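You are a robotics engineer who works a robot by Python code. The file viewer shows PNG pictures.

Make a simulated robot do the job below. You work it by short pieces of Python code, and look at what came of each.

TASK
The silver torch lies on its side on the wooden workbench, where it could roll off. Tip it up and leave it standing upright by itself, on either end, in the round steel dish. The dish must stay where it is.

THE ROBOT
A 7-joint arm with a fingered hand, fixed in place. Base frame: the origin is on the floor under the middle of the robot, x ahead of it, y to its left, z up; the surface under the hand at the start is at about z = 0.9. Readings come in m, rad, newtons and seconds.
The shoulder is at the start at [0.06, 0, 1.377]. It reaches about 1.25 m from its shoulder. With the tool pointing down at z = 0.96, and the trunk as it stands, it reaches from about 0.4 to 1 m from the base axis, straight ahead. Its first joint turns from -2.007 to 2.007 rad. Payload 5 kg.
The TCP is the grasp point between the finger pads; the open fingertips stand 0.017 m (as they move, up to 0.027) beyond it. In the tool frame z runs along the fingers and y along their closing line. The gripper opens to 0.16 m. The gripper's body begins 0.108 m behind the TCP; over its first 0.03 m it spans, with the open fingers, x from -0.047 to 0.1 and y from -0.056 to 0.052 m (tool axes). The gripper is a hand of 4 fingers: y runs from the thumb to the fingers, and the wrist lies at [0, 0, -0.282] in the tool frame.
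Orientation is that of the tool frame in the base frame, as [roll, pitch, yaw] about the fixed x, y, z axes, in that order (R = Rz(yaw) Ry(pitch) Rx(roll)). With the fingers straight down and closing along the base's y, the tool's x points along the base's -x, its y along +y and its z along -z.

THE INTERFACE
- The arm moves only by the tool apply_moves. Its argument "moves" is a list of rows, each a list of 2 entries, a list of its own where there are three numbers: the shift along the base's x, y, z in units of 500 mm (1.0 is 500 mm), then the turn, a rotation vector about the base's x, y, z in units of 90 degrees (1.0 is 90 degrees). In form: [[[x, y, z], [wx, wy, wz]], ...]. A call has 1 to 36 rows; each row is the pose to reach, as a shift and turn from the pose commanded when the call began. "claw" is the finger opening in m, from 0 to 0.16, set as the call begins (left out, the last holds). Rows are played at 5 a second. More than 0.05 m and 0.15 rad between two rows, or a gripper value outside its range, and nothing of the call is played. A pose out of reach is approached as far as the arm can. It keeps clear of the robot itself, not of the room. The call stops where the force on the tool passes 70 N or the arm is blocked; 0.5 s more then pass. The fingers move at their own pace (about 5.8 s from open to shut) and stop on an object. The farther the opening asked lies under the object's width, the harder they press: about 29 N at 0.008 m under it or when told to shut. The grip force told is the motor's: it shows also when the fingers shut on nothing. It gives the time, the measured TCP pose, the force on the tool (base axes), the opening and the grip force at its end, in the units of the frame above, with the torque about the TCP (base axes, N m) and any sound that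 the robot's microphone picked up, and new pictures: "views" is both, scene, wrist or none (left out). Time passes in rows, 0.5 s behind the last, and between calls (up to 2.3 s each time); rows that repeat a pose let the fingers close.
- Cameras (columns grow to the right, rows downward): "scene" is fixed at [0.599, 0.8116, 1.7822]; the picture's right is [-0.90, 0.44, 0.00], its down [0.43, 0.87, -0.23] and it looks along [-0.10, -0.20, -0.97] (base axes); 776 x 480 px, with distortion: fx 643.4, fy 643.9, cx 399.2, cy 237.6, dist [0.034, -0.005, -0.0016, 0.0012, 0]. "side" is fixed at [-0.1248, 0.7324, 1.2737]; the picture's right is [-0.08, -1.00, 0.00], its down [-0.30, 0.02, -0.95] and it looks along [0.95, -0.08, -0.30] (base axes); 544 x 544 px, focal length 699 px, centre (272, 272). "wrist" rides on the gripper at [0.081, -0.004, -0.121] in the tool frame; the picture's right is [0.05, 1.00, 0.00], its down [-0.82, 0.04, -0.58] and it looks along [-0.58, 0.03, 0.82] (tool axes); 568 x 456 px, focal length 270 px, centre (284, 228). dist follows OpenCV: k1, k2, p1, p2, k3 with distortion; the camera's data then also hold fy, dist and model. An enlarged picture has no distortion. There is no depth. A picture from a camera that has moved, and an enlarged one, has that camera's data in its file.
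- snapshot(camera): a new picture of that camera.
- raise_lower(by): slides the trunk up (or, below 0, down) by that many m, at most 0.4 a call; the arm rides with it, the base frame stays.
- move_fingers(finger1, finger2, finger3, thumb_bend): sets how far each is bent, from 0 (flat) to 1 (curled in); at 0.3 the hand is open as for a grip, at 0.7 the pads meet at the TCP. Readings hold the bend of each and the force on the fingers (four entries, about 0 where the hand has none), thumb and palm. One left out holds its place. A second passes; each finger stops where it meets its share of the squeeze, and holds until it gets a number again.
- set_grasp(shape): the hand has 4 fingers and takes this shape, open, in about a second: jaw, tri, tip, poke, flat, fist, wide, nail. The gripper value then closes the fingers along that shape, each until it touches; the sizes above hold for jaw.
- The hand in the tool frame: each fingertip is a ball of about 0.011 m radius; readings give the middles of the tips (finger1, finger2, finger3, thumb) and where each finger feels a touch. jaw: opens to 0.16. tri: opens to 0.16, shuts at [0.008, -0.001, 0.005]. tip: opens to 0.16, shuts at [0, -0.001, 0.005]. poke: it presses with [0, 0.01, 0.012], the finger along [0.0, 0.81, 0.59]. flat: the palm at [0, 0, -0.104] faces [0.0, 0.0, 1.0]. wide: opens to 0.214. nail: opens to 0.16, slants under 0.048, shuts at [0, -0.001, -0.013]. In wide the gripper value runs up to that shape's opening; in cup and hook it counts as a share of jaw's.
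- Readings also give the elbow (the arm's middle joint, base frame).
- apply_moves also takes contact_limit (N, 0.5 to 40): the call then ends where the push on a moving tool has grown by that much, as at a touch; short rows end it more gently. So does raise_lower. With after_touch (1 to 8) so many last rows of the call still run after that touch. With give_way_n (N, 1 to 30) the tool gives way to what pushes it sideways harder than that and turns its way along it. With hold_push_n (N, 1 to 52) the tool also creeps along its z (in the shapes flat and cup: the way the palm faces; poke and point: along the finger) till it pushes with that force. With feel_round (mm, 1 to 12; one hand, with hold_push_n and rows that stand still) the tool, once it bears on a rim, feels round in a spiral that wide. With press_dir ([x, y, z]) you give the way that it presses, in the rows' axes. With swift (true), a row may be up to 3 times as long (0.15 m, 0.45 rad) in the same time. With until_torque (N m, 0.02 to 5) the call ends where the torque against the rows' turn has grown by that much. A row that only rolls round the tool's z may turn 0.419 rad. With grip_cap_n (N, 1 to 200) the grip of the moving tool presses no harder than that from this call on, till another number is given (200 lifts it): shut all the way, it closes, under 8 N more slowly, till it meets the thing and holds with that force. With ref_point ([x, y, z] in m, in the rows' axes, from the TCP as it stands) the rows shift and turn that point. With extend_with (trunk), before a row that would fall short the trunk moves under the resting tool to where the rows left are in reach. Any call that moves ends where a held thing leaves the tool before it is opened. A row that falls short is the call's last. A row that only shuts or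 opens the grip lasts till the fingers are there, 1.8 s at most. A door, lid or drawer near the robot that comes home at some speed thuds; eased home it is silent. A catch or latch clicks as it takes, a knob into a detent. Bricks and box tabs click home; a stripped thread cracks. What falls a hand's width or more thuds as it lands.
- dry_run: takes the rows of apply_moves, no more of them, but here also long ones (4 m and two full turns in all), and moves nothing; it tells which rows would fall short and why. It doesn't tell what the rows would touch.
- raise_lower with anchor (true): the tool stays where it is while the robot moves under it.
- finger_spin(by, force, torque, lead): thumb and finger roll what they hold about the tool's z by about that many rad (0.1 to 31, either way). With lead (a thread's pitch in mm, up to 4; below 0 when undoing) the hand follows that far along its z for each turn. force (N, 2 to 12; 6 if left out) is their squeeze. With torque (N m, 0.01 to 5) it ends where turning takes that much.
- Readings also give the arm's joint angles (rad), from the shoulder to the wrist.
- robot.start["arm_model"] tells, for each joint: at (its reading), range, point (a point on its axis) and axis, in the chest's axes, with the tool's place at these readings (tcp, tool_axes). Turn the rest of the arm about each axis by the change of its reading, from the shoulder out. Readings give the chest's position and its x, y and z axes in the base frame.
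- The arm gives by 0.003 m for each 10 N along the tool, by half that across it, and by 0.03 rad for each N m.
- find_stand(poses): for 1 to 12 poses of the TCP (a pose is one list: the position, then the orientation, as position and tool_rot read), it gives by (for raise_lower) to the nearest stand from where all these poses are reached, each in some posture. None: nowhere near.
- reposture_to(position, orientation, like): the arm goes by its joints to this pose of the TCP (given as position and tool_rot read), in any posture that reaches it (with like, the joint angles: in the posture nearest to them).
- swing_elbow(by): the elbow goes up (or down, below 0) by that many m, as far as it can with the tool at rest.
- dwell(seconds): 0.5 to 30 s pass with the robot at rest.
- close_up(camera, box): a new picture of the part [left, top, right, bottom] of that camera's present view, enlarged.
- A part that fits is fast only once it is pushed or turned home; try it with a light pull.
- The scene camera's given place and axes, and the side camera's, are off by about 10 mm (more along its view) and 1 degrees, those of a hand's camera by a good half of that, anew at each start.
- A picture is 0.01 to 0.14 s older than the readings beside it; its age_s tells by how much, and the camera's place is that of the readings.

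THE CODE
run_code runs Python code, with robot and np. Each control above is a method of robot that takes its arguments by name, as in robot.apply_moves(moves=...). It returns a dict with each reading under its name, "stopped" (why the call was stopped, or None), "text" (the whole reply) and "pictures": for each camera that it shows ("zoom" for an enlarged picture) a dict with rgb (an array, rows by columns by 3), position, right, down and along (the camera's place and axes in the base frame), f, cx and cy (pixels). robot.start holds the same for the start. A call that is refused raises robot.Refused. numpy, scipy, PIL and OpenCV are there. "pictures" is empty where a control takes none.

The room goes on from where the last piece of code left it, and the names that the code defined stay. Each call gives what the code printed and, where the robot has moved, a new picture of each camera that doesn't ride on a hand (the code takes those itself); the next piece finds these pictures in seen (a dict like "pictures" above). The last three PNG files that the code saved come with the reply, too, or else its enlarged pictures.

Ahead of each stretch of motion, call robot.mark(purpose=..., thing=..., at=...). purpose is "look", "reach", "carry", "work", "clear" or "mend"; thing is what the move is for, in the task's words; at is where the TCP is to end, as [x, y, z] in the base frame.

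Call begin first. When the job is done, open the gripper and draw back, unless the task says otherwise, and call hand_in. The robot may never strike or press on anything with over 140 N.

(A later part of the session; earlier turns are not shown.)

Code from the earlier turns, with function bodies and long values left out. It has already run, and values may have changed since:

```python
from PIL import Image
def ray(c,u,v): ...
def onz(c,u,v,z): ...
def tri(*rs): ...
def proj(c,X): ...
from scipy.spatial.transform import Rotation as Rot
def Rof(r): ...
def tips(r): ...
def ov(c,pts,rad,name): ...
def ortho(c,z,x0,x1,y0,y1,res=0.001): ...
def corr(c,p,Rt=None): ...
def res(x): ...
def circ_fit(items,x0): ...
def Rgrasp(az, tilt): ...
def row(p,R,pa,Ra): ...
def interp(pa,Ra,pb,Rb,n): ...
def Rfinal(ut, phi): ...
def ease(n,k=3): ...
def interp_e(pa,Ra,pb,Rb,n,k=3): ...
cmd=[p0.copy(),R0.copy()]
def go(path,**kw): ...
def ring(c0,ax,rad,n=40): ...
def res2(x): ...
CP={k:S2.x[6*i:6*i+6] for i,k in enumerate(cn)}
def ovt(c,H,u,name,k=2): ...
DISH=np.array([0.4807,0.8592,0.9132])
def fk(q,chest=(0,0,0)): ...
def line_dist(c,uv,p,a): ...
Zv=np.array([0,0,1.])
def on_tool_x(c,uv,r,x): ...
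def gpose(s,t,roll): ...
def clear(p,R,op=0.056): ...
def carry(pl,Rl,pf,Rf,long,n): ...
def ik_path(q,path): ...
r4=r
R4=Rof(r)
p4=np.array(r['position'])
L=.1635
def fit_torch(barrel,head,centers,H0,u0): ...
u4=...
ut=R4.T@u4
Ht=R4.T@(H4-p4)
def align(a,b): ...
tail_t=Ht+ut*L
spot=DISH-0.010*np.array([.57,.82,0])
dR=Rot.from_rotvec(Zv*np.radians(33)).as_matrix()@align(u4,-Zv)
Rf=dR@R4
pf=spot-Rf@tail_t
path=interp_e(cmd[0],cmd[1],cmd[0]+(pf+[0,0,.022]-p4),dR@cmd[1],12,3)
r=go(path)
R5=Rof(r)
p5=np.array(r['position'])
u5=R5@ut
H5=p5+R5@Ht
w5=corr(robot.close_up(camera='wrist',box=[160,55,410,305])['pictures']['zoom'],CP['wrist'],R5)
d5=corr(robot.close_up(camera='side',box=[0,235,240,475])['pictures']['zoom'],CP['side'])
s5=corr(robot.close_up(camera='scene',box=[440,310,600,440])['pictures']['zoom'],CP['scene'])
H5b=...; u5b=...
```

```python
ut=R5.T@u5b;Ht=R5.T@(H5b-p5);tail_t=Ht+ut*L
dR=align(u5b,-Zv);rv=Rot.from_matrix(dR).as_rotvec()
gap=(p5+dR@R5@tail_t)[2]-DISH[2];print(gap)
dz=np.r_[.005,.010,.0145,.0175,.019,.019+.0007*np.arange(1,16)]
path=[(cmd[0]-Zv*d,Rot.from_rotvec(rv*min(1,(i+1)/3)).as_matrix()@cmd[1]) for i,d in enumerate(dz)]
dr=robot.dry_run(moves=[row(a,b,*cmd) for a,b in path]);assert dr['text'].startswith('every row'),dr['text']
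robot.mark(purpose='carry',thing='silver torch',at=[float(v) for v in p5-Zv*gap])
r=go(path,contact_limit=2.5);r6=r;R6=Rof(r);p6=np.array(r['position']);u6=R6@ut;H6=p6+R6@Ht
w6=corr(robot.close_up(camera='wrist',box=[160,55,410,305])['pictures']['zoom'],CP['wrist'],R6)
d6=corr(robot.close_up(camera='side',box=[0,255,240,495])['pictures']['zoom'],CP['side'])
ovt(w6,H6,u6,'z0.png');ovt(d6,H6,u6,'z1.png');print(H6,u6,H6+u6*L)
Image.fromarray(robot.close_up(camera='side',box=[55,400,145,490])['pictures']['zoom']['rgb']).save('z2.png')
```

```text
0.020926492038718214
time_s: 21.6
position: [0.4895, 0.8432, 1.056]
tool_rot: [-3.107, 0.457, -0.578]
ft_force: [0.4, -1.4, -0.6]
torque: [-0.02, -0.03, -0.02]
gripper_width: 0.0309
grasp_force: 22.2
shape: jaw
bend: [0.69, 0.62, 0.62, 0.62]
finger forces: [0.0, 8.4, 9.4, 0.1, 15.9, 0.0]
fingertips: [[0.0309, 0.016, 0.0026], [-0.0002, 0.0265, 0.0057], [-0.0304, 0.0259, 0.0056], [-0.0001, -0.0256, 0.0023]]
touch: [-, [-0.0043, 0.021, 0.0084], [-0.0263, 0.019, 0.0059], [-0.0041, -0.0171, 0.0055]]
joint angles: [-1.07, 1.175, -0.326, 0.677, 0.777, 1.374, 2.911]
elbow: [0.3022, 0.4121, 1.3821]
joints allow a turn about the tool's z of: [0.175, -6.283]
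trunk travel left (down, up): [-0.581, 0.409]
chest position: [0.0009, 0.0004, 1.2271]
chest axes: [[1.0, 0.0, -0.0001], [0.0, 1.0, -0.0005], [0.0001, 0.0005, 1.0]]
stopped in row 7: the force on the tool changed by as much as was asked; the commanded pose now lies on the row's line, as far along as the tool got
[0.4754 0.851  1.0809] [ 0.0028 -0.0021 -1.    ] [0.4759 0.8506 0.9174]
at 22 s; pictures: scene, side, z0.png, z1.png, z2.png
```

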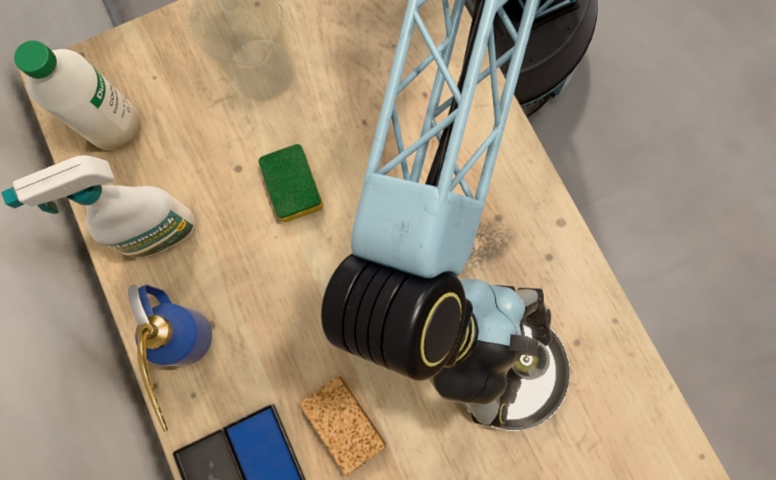

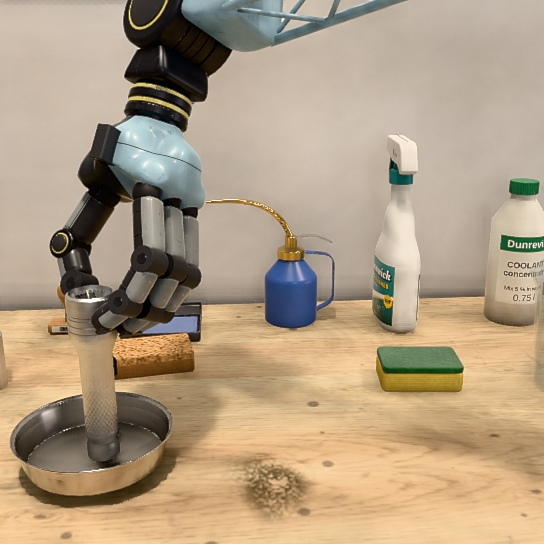

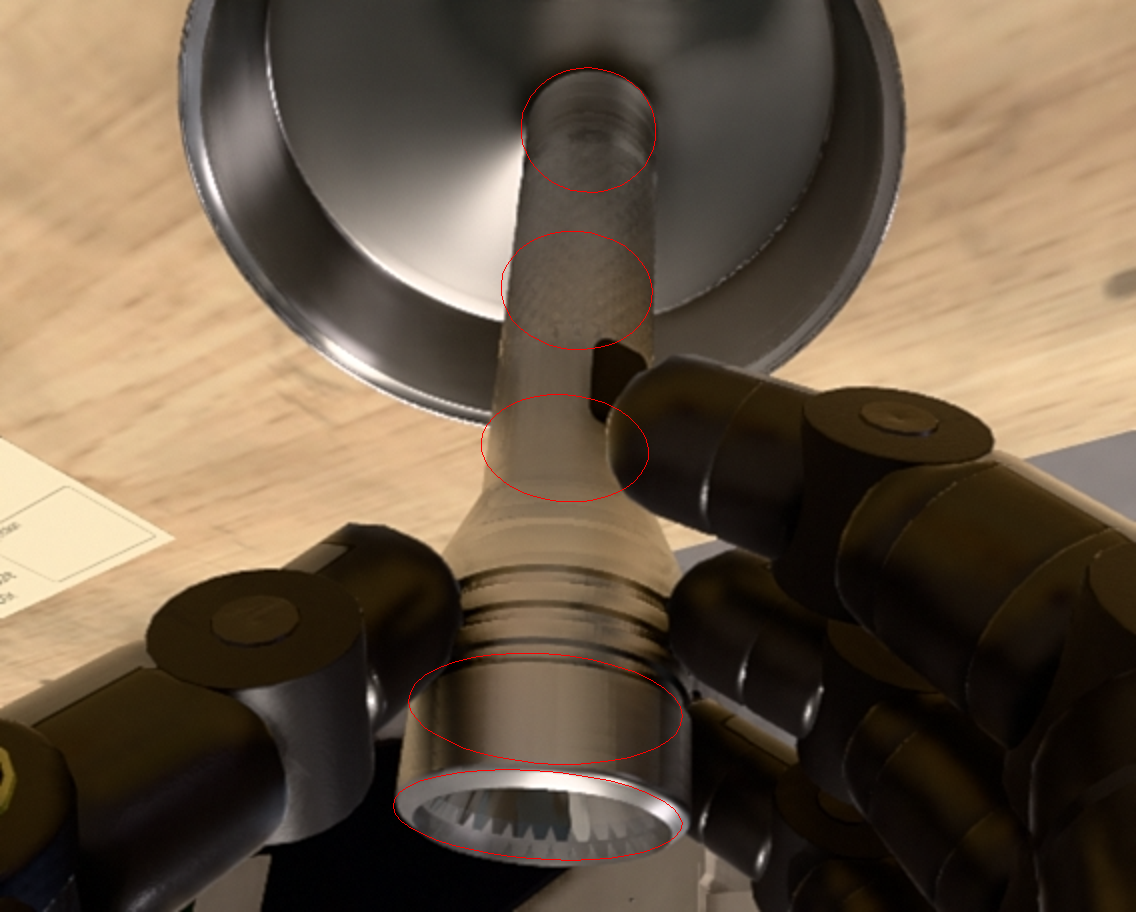

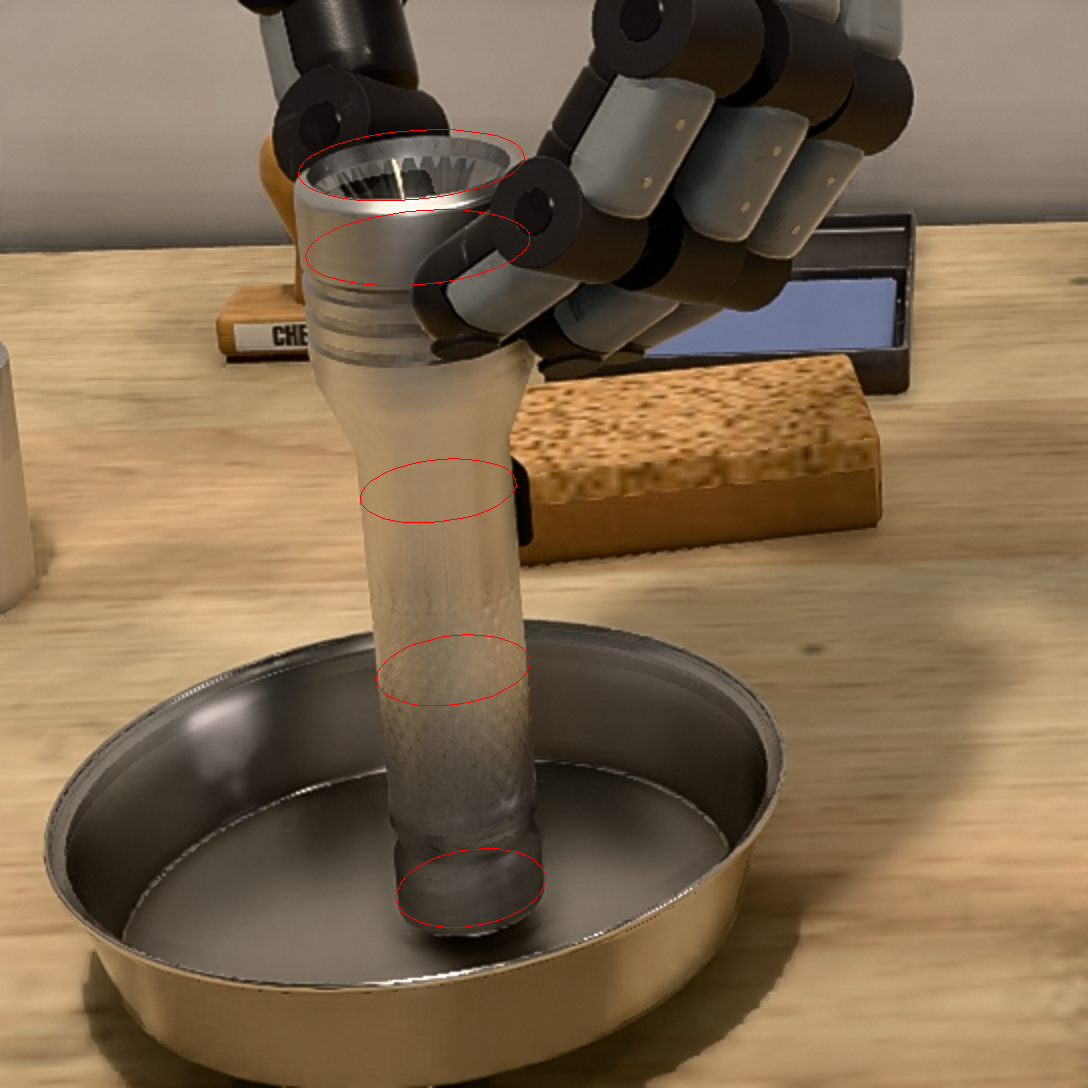

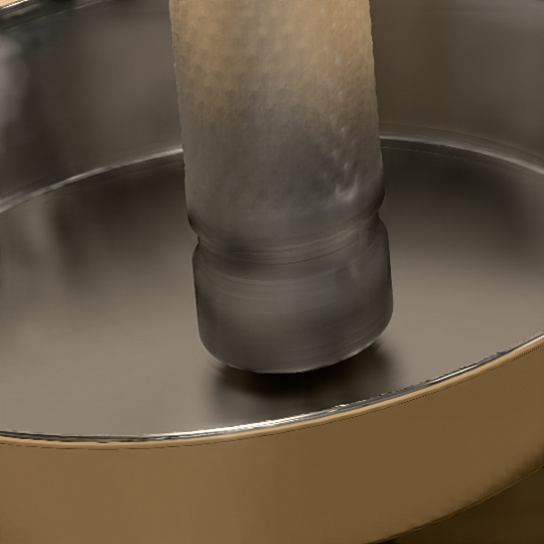

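```python
r=robot.dwell(seconds=0.6);print(r['text'])
```

```text
time_s: 22.2
position: [0.4894, 0.8429, 1.0559]
tool_rot: [-3.106, 0.456, -0.577]
ft_force: [0.2, -1.1, -0.9]
mean force: [0.07, -0.03, -0.83]
torque: [0.02, -0.07, 0.0]
gripper_width: 0.0309
grasp_force: 21.6
shape: jaw
bend: [0.69, 0.62, 0.63, 0.62]
finger forces: [0.0, 8.2, 10.4, 0.0, 16.9, 0.0]
fingertips: [[0.0309, 0.016, 0.0026], [-0.0002, 0.0265, 0.0057], [-0.0301, 0.025, 0.0053], [-0.0001, -0.0256, 0.0023]]
touch: [-, [-0.0038, 0.0203, 0.0081], [-0.0269, 0.0193, 0.004], [-0.0038, -0.0174, 0.0042]]
joint angles: [-1.072, 1.171, -0.326, 0.682, 0.777, 1.37, 2.909]
elbow: [0.2992, 0.4084, 1.3829]
trunk travel left (down, up): [-0.581, 0.409]
chest position: [0.0009, 0.0004, 1.2271]
chest axes: [[1.0, 0.0, -0.0001], [0.0, 1.0, -0.0005], [0.0001, 0.0005, 1.0]]
at 22 s; pictures: scene, side
```

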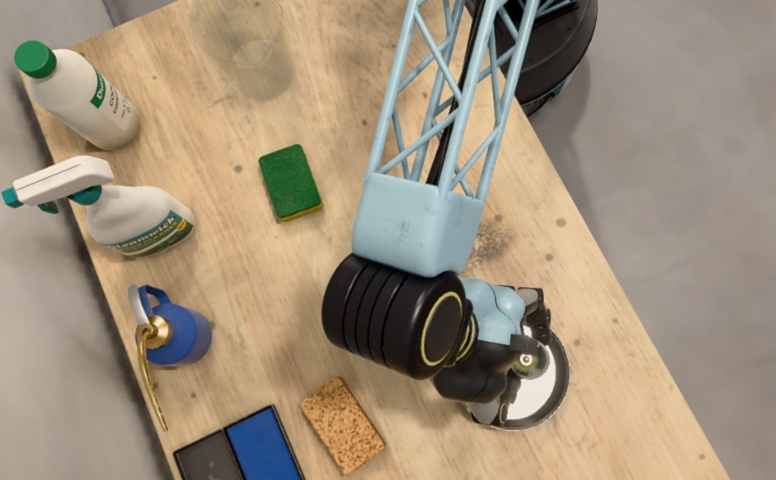

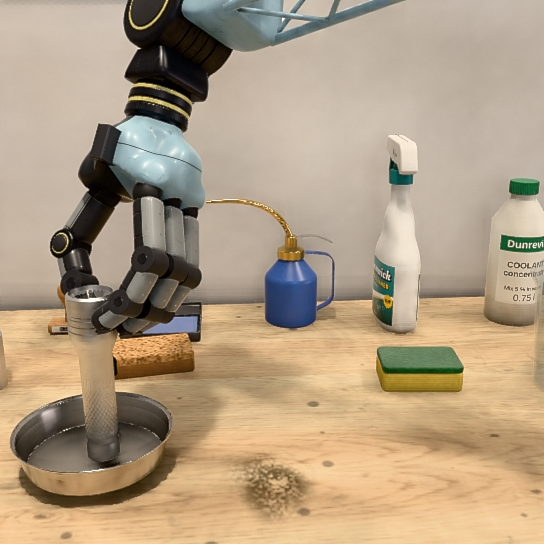

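```python
cmd[:]=[np.array(r['position']),Rof(r)]
r=go([(cmd[0]-Zv*d,cmd[1]) for d in .0006*np.arange(1,15)],contact_limit=3.5)
r7=r;R7=Rof(r);p7=np.array(r['position']);u7=R7@ut;H7=p7+R7@Ht
w7=corr(robot.close_up(camera='wrist',box=[160,55,410,305])['pictures']['zoom'],CP['wrist'],R7)
d7=corr(robot.close_up(camera='side',box=[0,255,240,495])['pictures']['zoom'],CP['side'])
ovt(w7,H7,u7,'z0.png');ovt(d7,H7,u7,'z1.png');print(H7,u7,H7+u7*L)
Image.fromarray(robot.close_up(camera='side',box=[55,400,145,490])['pictures']['zoom']['rgb']).save('z2.png')
```

```text
time_s: 23.7
position: [0.49, 0.8429, 1.0559]
tool_rot: [-3.106, 0.456, -0.577]
ft_force: [-0.2, -0.8, -0.6]
torque: [0.02, -0.03, 0.01]
gripper_width: 0.0309
grasp_force: 22.0
shape: jaw
bend: [0.69, 0.62, 0.63, 0.62]
finger forces: [0.1, 8.4, 10.4, 0.0, 17.0, 0.1]
fingertips: [[0.0309, 0.016, 0.0026], [-0.0002, 0.0265, 0.0057], [-0.0301, 0.025, 0.0053], [-0.0001, -0.0256, 0.0023]]
touch: [-, [-0.0038, 0.0206, 0.0081], [-0.0275, 0.0182, 0.0039], [-0.0041, -0.0181, 0.0057]]
joint angles: [-1.07, 1.173, -0.325, 0.679, 0.775, 1.372, 2.911]
elbow: [0.2973, 0.4093, 1.3808]
joints allow a turn about the tool's z of: [0.175, -6.283]
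trunk travel left (down, up): [-0.581, 0.409]
chest position: [0.0009, 0.0004, 1.2271]
chest axes: [[1.0, 0.0, -0.0001], [0.0, 1.0, -0.0005], [0.0001, 0.0005, 1.0]]
stopped in row 5: the force on the tool changed by as much as was asked; the commanded pose now lies on the row's line, as far along as the tool got
[0.4759 0.8507 1.0808] [ 0.0041 -0.0019 -1.    ] [0.4766 0.8504 0.9173]
at 24 s; pictures: scene, side, z0.png, z1.png, z2.png
```

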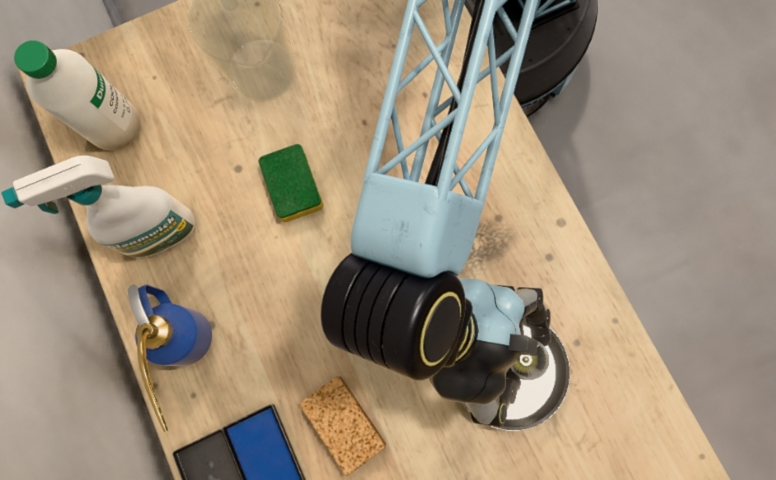

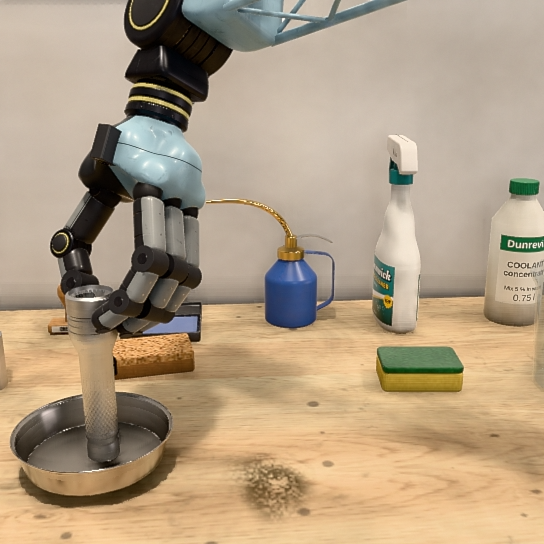

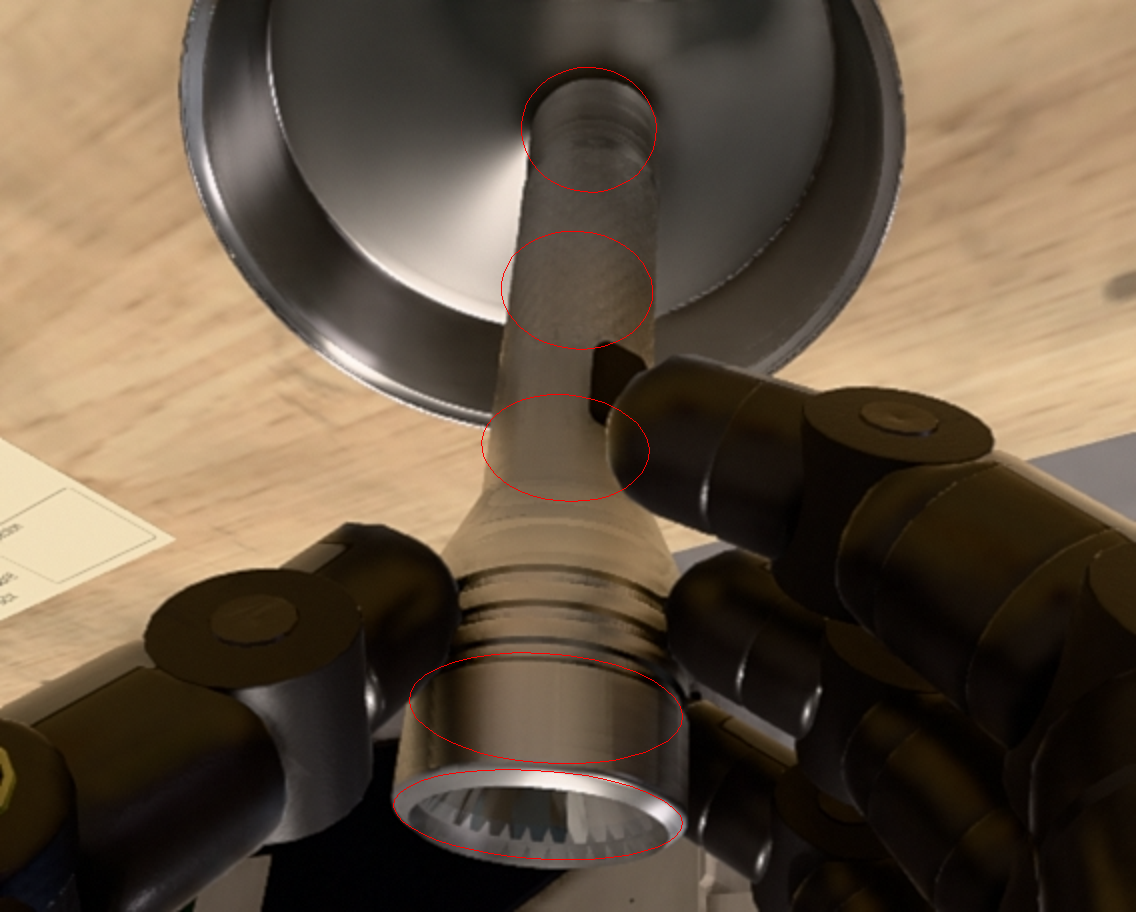

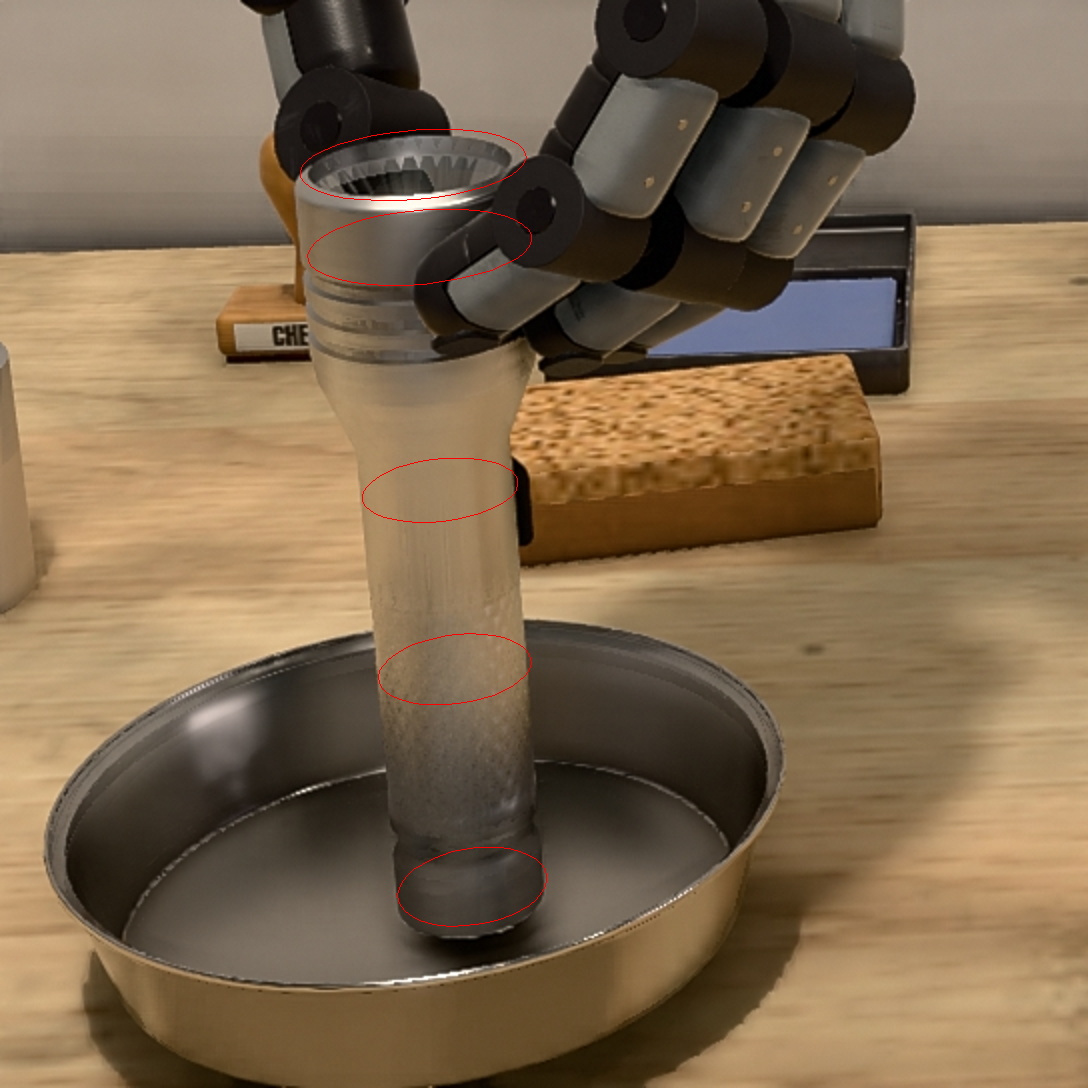

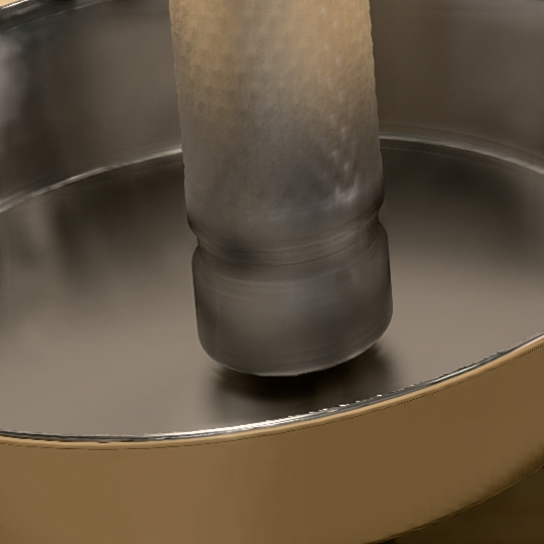

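```python
pend=p7+np.array([0.0,-0.13,0.12])
robot.mark(purpose='clear',thing='silver torch',at=[float(v) for v in pend])
r=go([(cmd[0],cmd[1])],claw=0.08)
r8=r;R8=Rof(r)
w8=corr(robot.close_up(camera='wrist',box=[160,55,410,305])['pictures']['zoom'],CP['wrist'],R8)
d8=corr(robot.close_up(camera='side',box=[0,255,240,495])['pictures']['zoom'],CP['side'])
ovt(w8,H7,u7,'z0.png');ovt(d8,H7,u7,'z1.png')
C=[cmd[0],cmd[0]-R8[:,2]*0.10,pend]
back=[((1-t)**2*C[0]+2*t*(1-t)*C[1]+t*t*C[2],cmd[1]) for t in ease(10,3)]
print(robot.dry_run(moves=[row(a,b,*cmd) for a,b in back])['text'])
for p,R in back:
    tp=np.array(r8['fingertips'])@R.T+p
    print((np.linalg.norm(tp[:,:2]-H7[:2],axis=1)-.033).round(3),(tp[:,2]-.014-H7[2]).round(3))
```

```text
time_s: 25.4
position: [0.4892, 0.8419, 1.0543]
tool_rot: [-3.108, 0.458, -0.575]
ft_force: [0.8, 0.6, -0.7]
mean force: [-0.15, -0.09, 0.37]
torque: [-0.01, -0.01, -0.01]
gripper_width: 0.0784
grasp_force: 0.0
shape: jaw
bend: [0.5, 0.5, 0.5, 0.5]
finger forces: [0.0, 0.0, 0.0, 0.0, 0.0, 0.0]
fingertips: [[0.0297, 0.0505, 0.0063], [0.0001, 0.0509, 0.0057], [-0.0301, 0.0497, 0.0057], [0.0002, -0.051, 0.0037]]
joint angles: [-1.07, 1.173, -0.325, 0.682, 0.777, 1.37, 2.909]
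elbow: [0.2973, 0.4093, 1.3808]
joints allow a turn about the tool's z of: [0.175, -6.283]
trunk travel left (down, up): [-0.581, 0.409]
chest position: [0.0009, 0.0004, 1.2271]
chest axes: [[1.0, 0.0, -0.0001], [0.0, 1.0, -0.0004], [0.0001, 0.0004, 1.0]]
every row is in reach
fingertips at the last pose, as now bent (base frame): [[0.482, 0.657, 1.155], [0.458, 0.671, 1.168], [0.437, 0.687, 1.181], [0.517, 0.756, 1.173]]
[0.032 0.02  0.017 0.022] [-0.052 -0.038 -0.025 -0.033]
[0.039 0.024 0.018 0.023] [-0.038 -0.024 -0.011 -0.019]
[0.05  0.034 0.024 0.024] [-0.018 -0.005  0.009  0.   ]
[0.063 0.046 0.034 0.025] [-0.     0.013  0.027  0.018]
[0.078 0.061 0.048 0.027] [0.016 0.029 0.043 0.034]
[0.095 0.079 0.066 0.031] [0.03  0.043 0.057 0.048]
[0.114 0.099 0.086 0.04 ] [0.042 0.055 0.069 0.06 ]
[0.135 0.121 0.108 0.053] [0.052 0.066 0.079 0.071]
[0.151 0.138 0.125 0.064] [0.058 0.072 0.085 0.077]
[0.16  0.146 0.134 0.07 ] [0.061 0.074 0.088 0.079]
at 25 s; pictures: scene, side, z0.png, z1.png
```

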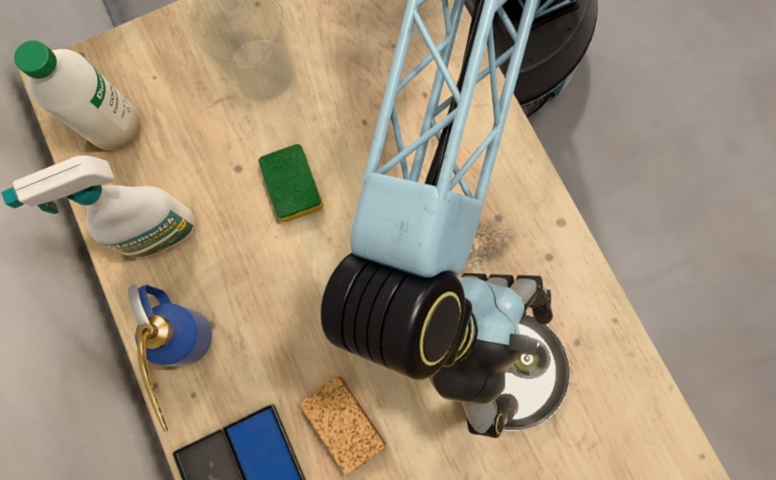

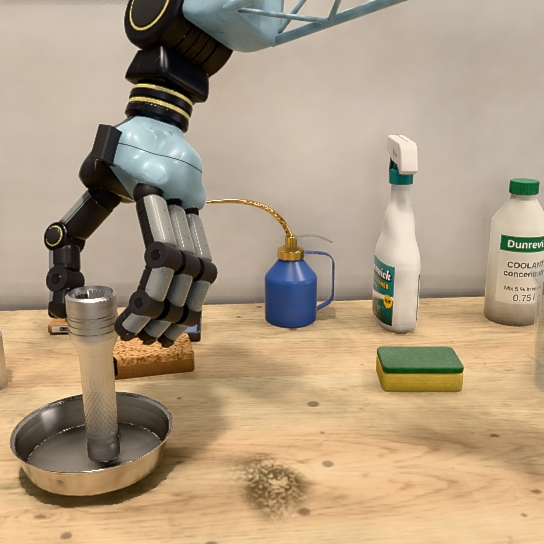

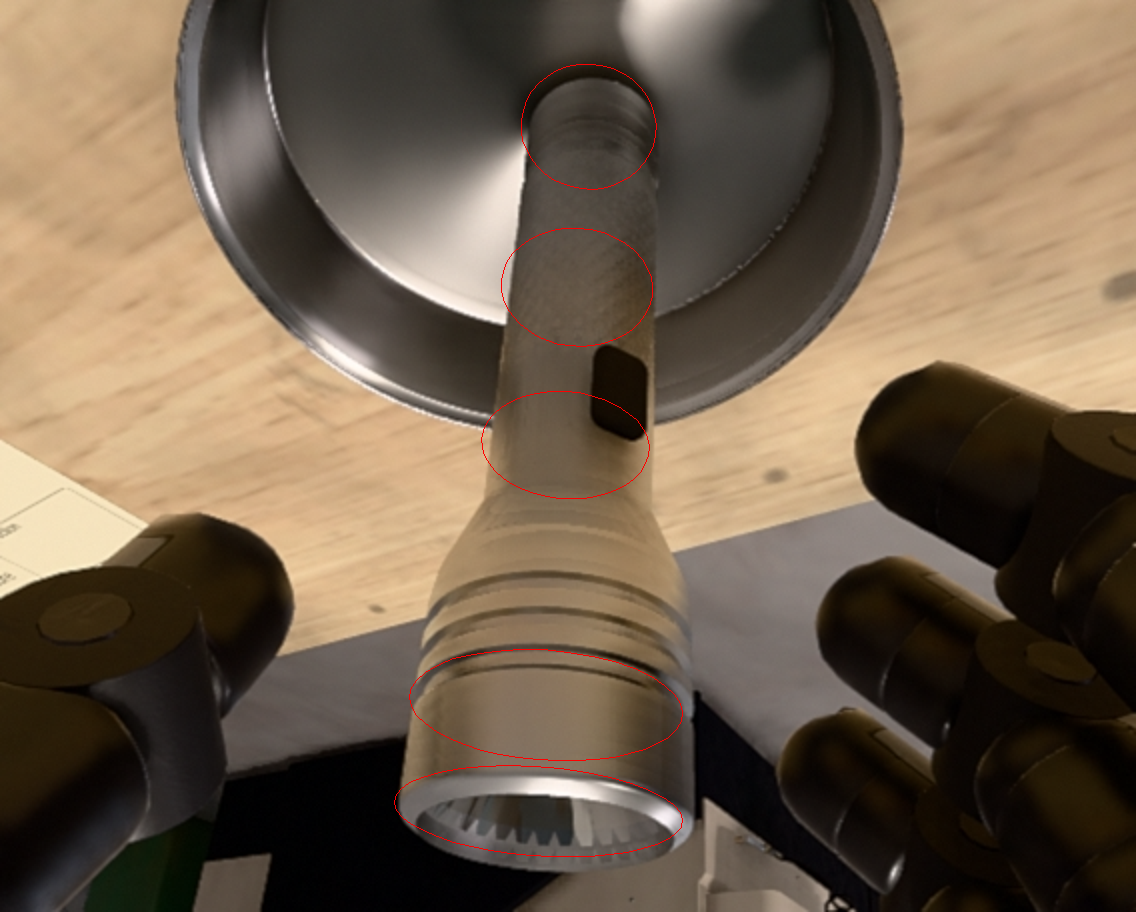

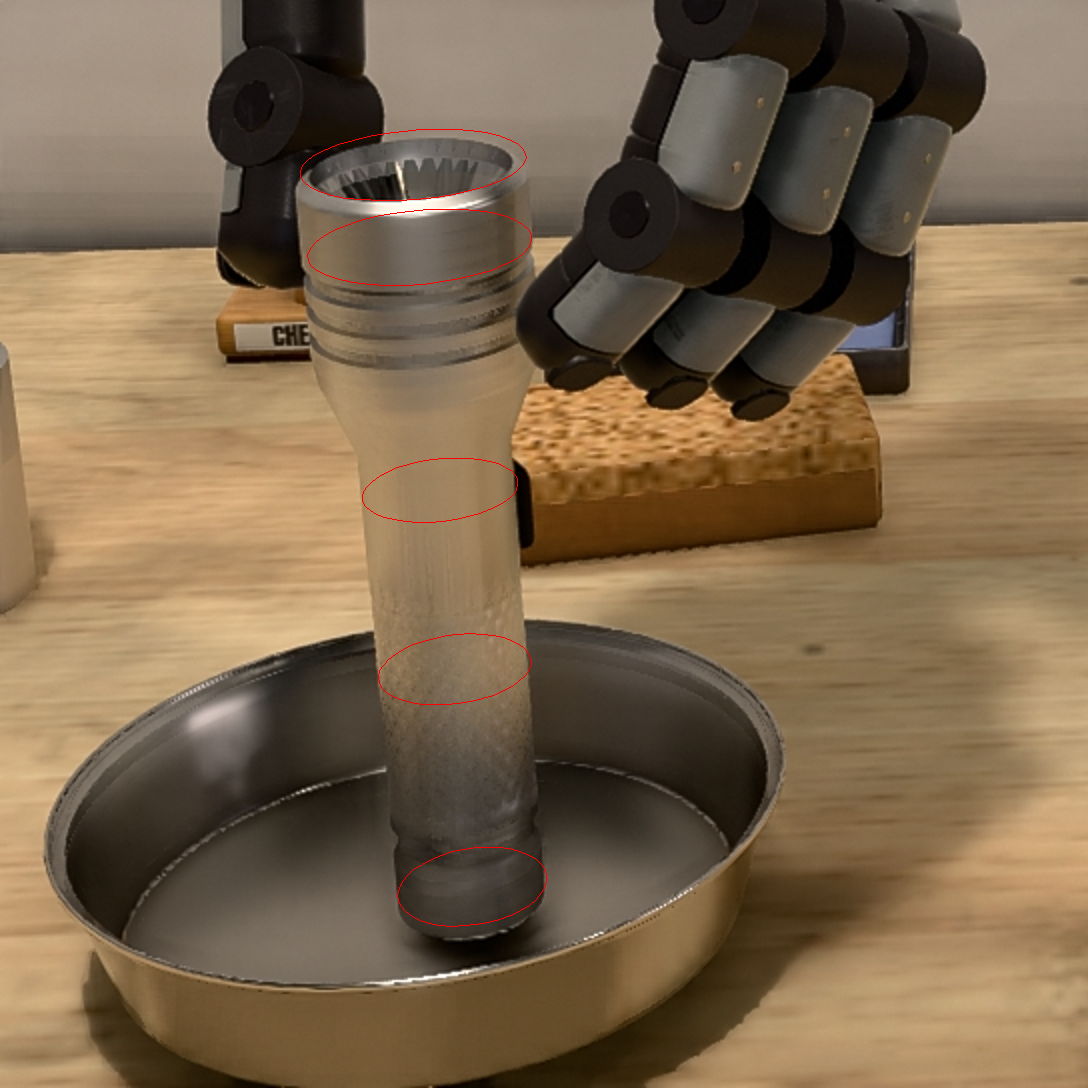

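```python
r=go(back,claw=0.13)
Image.fromarray(robot.close_up(camera='scene',box=[430,295,590,445])['pictures']['zoom']['rgb']).save('z0.png')
Image.fromarray(robot.close_up(camera='side',box=[0,265,240,505])['pictures']['zoom']['rgb']).save('z1.png')
Image.fromarray(robot.close_up(camera='wrist',box=[60,100,330,330])['pictures']['zoom']['rgb']).save('z2.png')
```

```text
time_s: 27.9
position: [0.4894, 0.7141, 1.175]
tool_rot: [-3.107, 0.457, -0.576]
ft_force: [0.6, -0.3, 0.0]
torque: [-0.02, 0.03, 0.01]
gripper_width: 0.1292
grasp_force: 0.0
shape: jaw
bend: [0.38, 0.38, 0.38, 0.38]
finger forces: [0.0, 0.0, 0.0, 0.0, 0.0, 0.0]
fingertips: [[0.0298, 0.0757, 0.0057], [0.0002, 0.0749, 0.0069], [-0.0298, 0.0752, 0.0066], [0.0, -0.0773, 0.0043]]
joint angles: [-1.058, 0.799, -0.337, 1.159, 0.719, 1.339, 2.751]
elbow: [0.2606, 0.33, 1.5451]
joints allow a turn about the tool's z of: [0.349, -6.283]
trunk travel left (down, up): [-0.581, 0.409]
chest position: [0.0009, 0.0004, 1.2271]
chest axes: [[1.0, 0.0, -0.0001], [0.0, 1.0, -0.0005], [0.0001, 0.0005, 1.0]]
at 28 s; pictures: scene, side, z0.png, z1.png, z2.png
```

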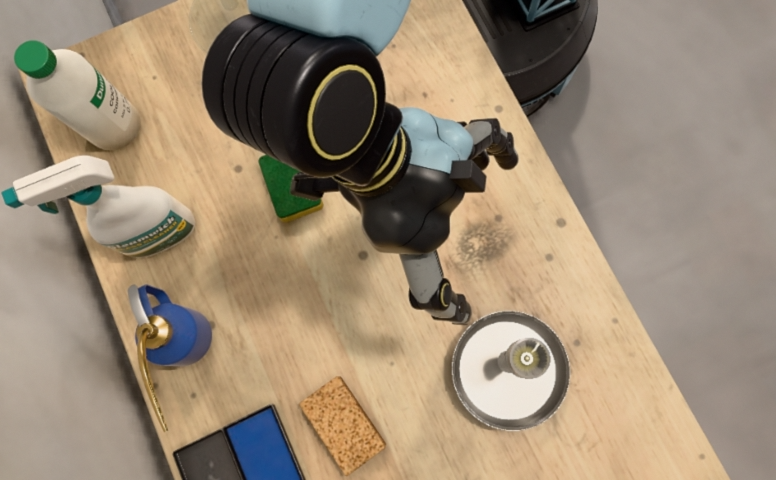

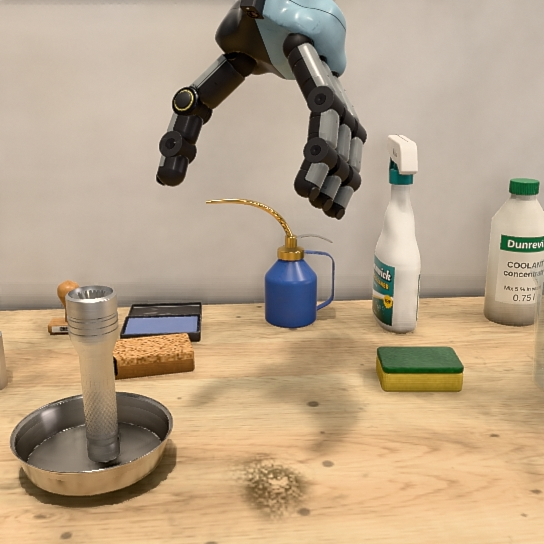

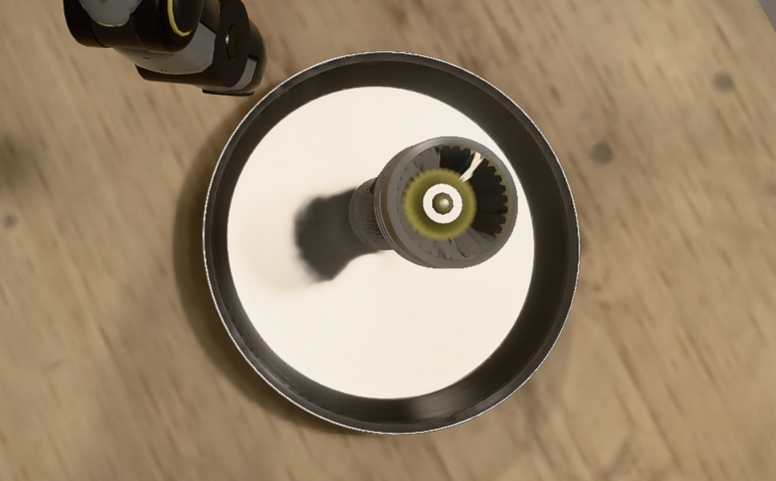

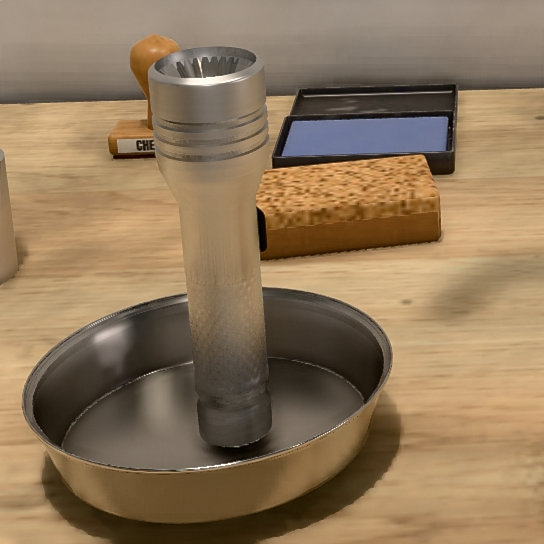

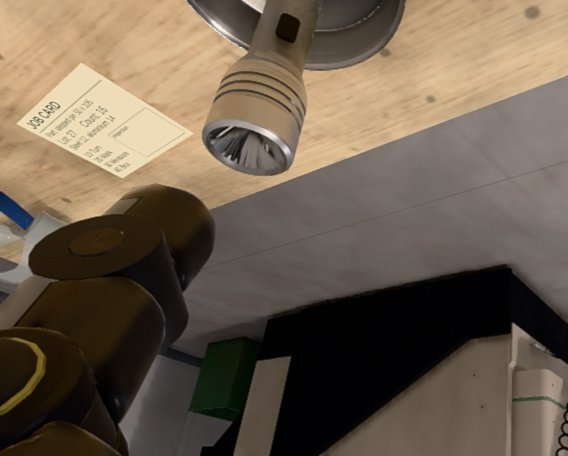

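Request:
hand_in()

```text
Handed in.
```

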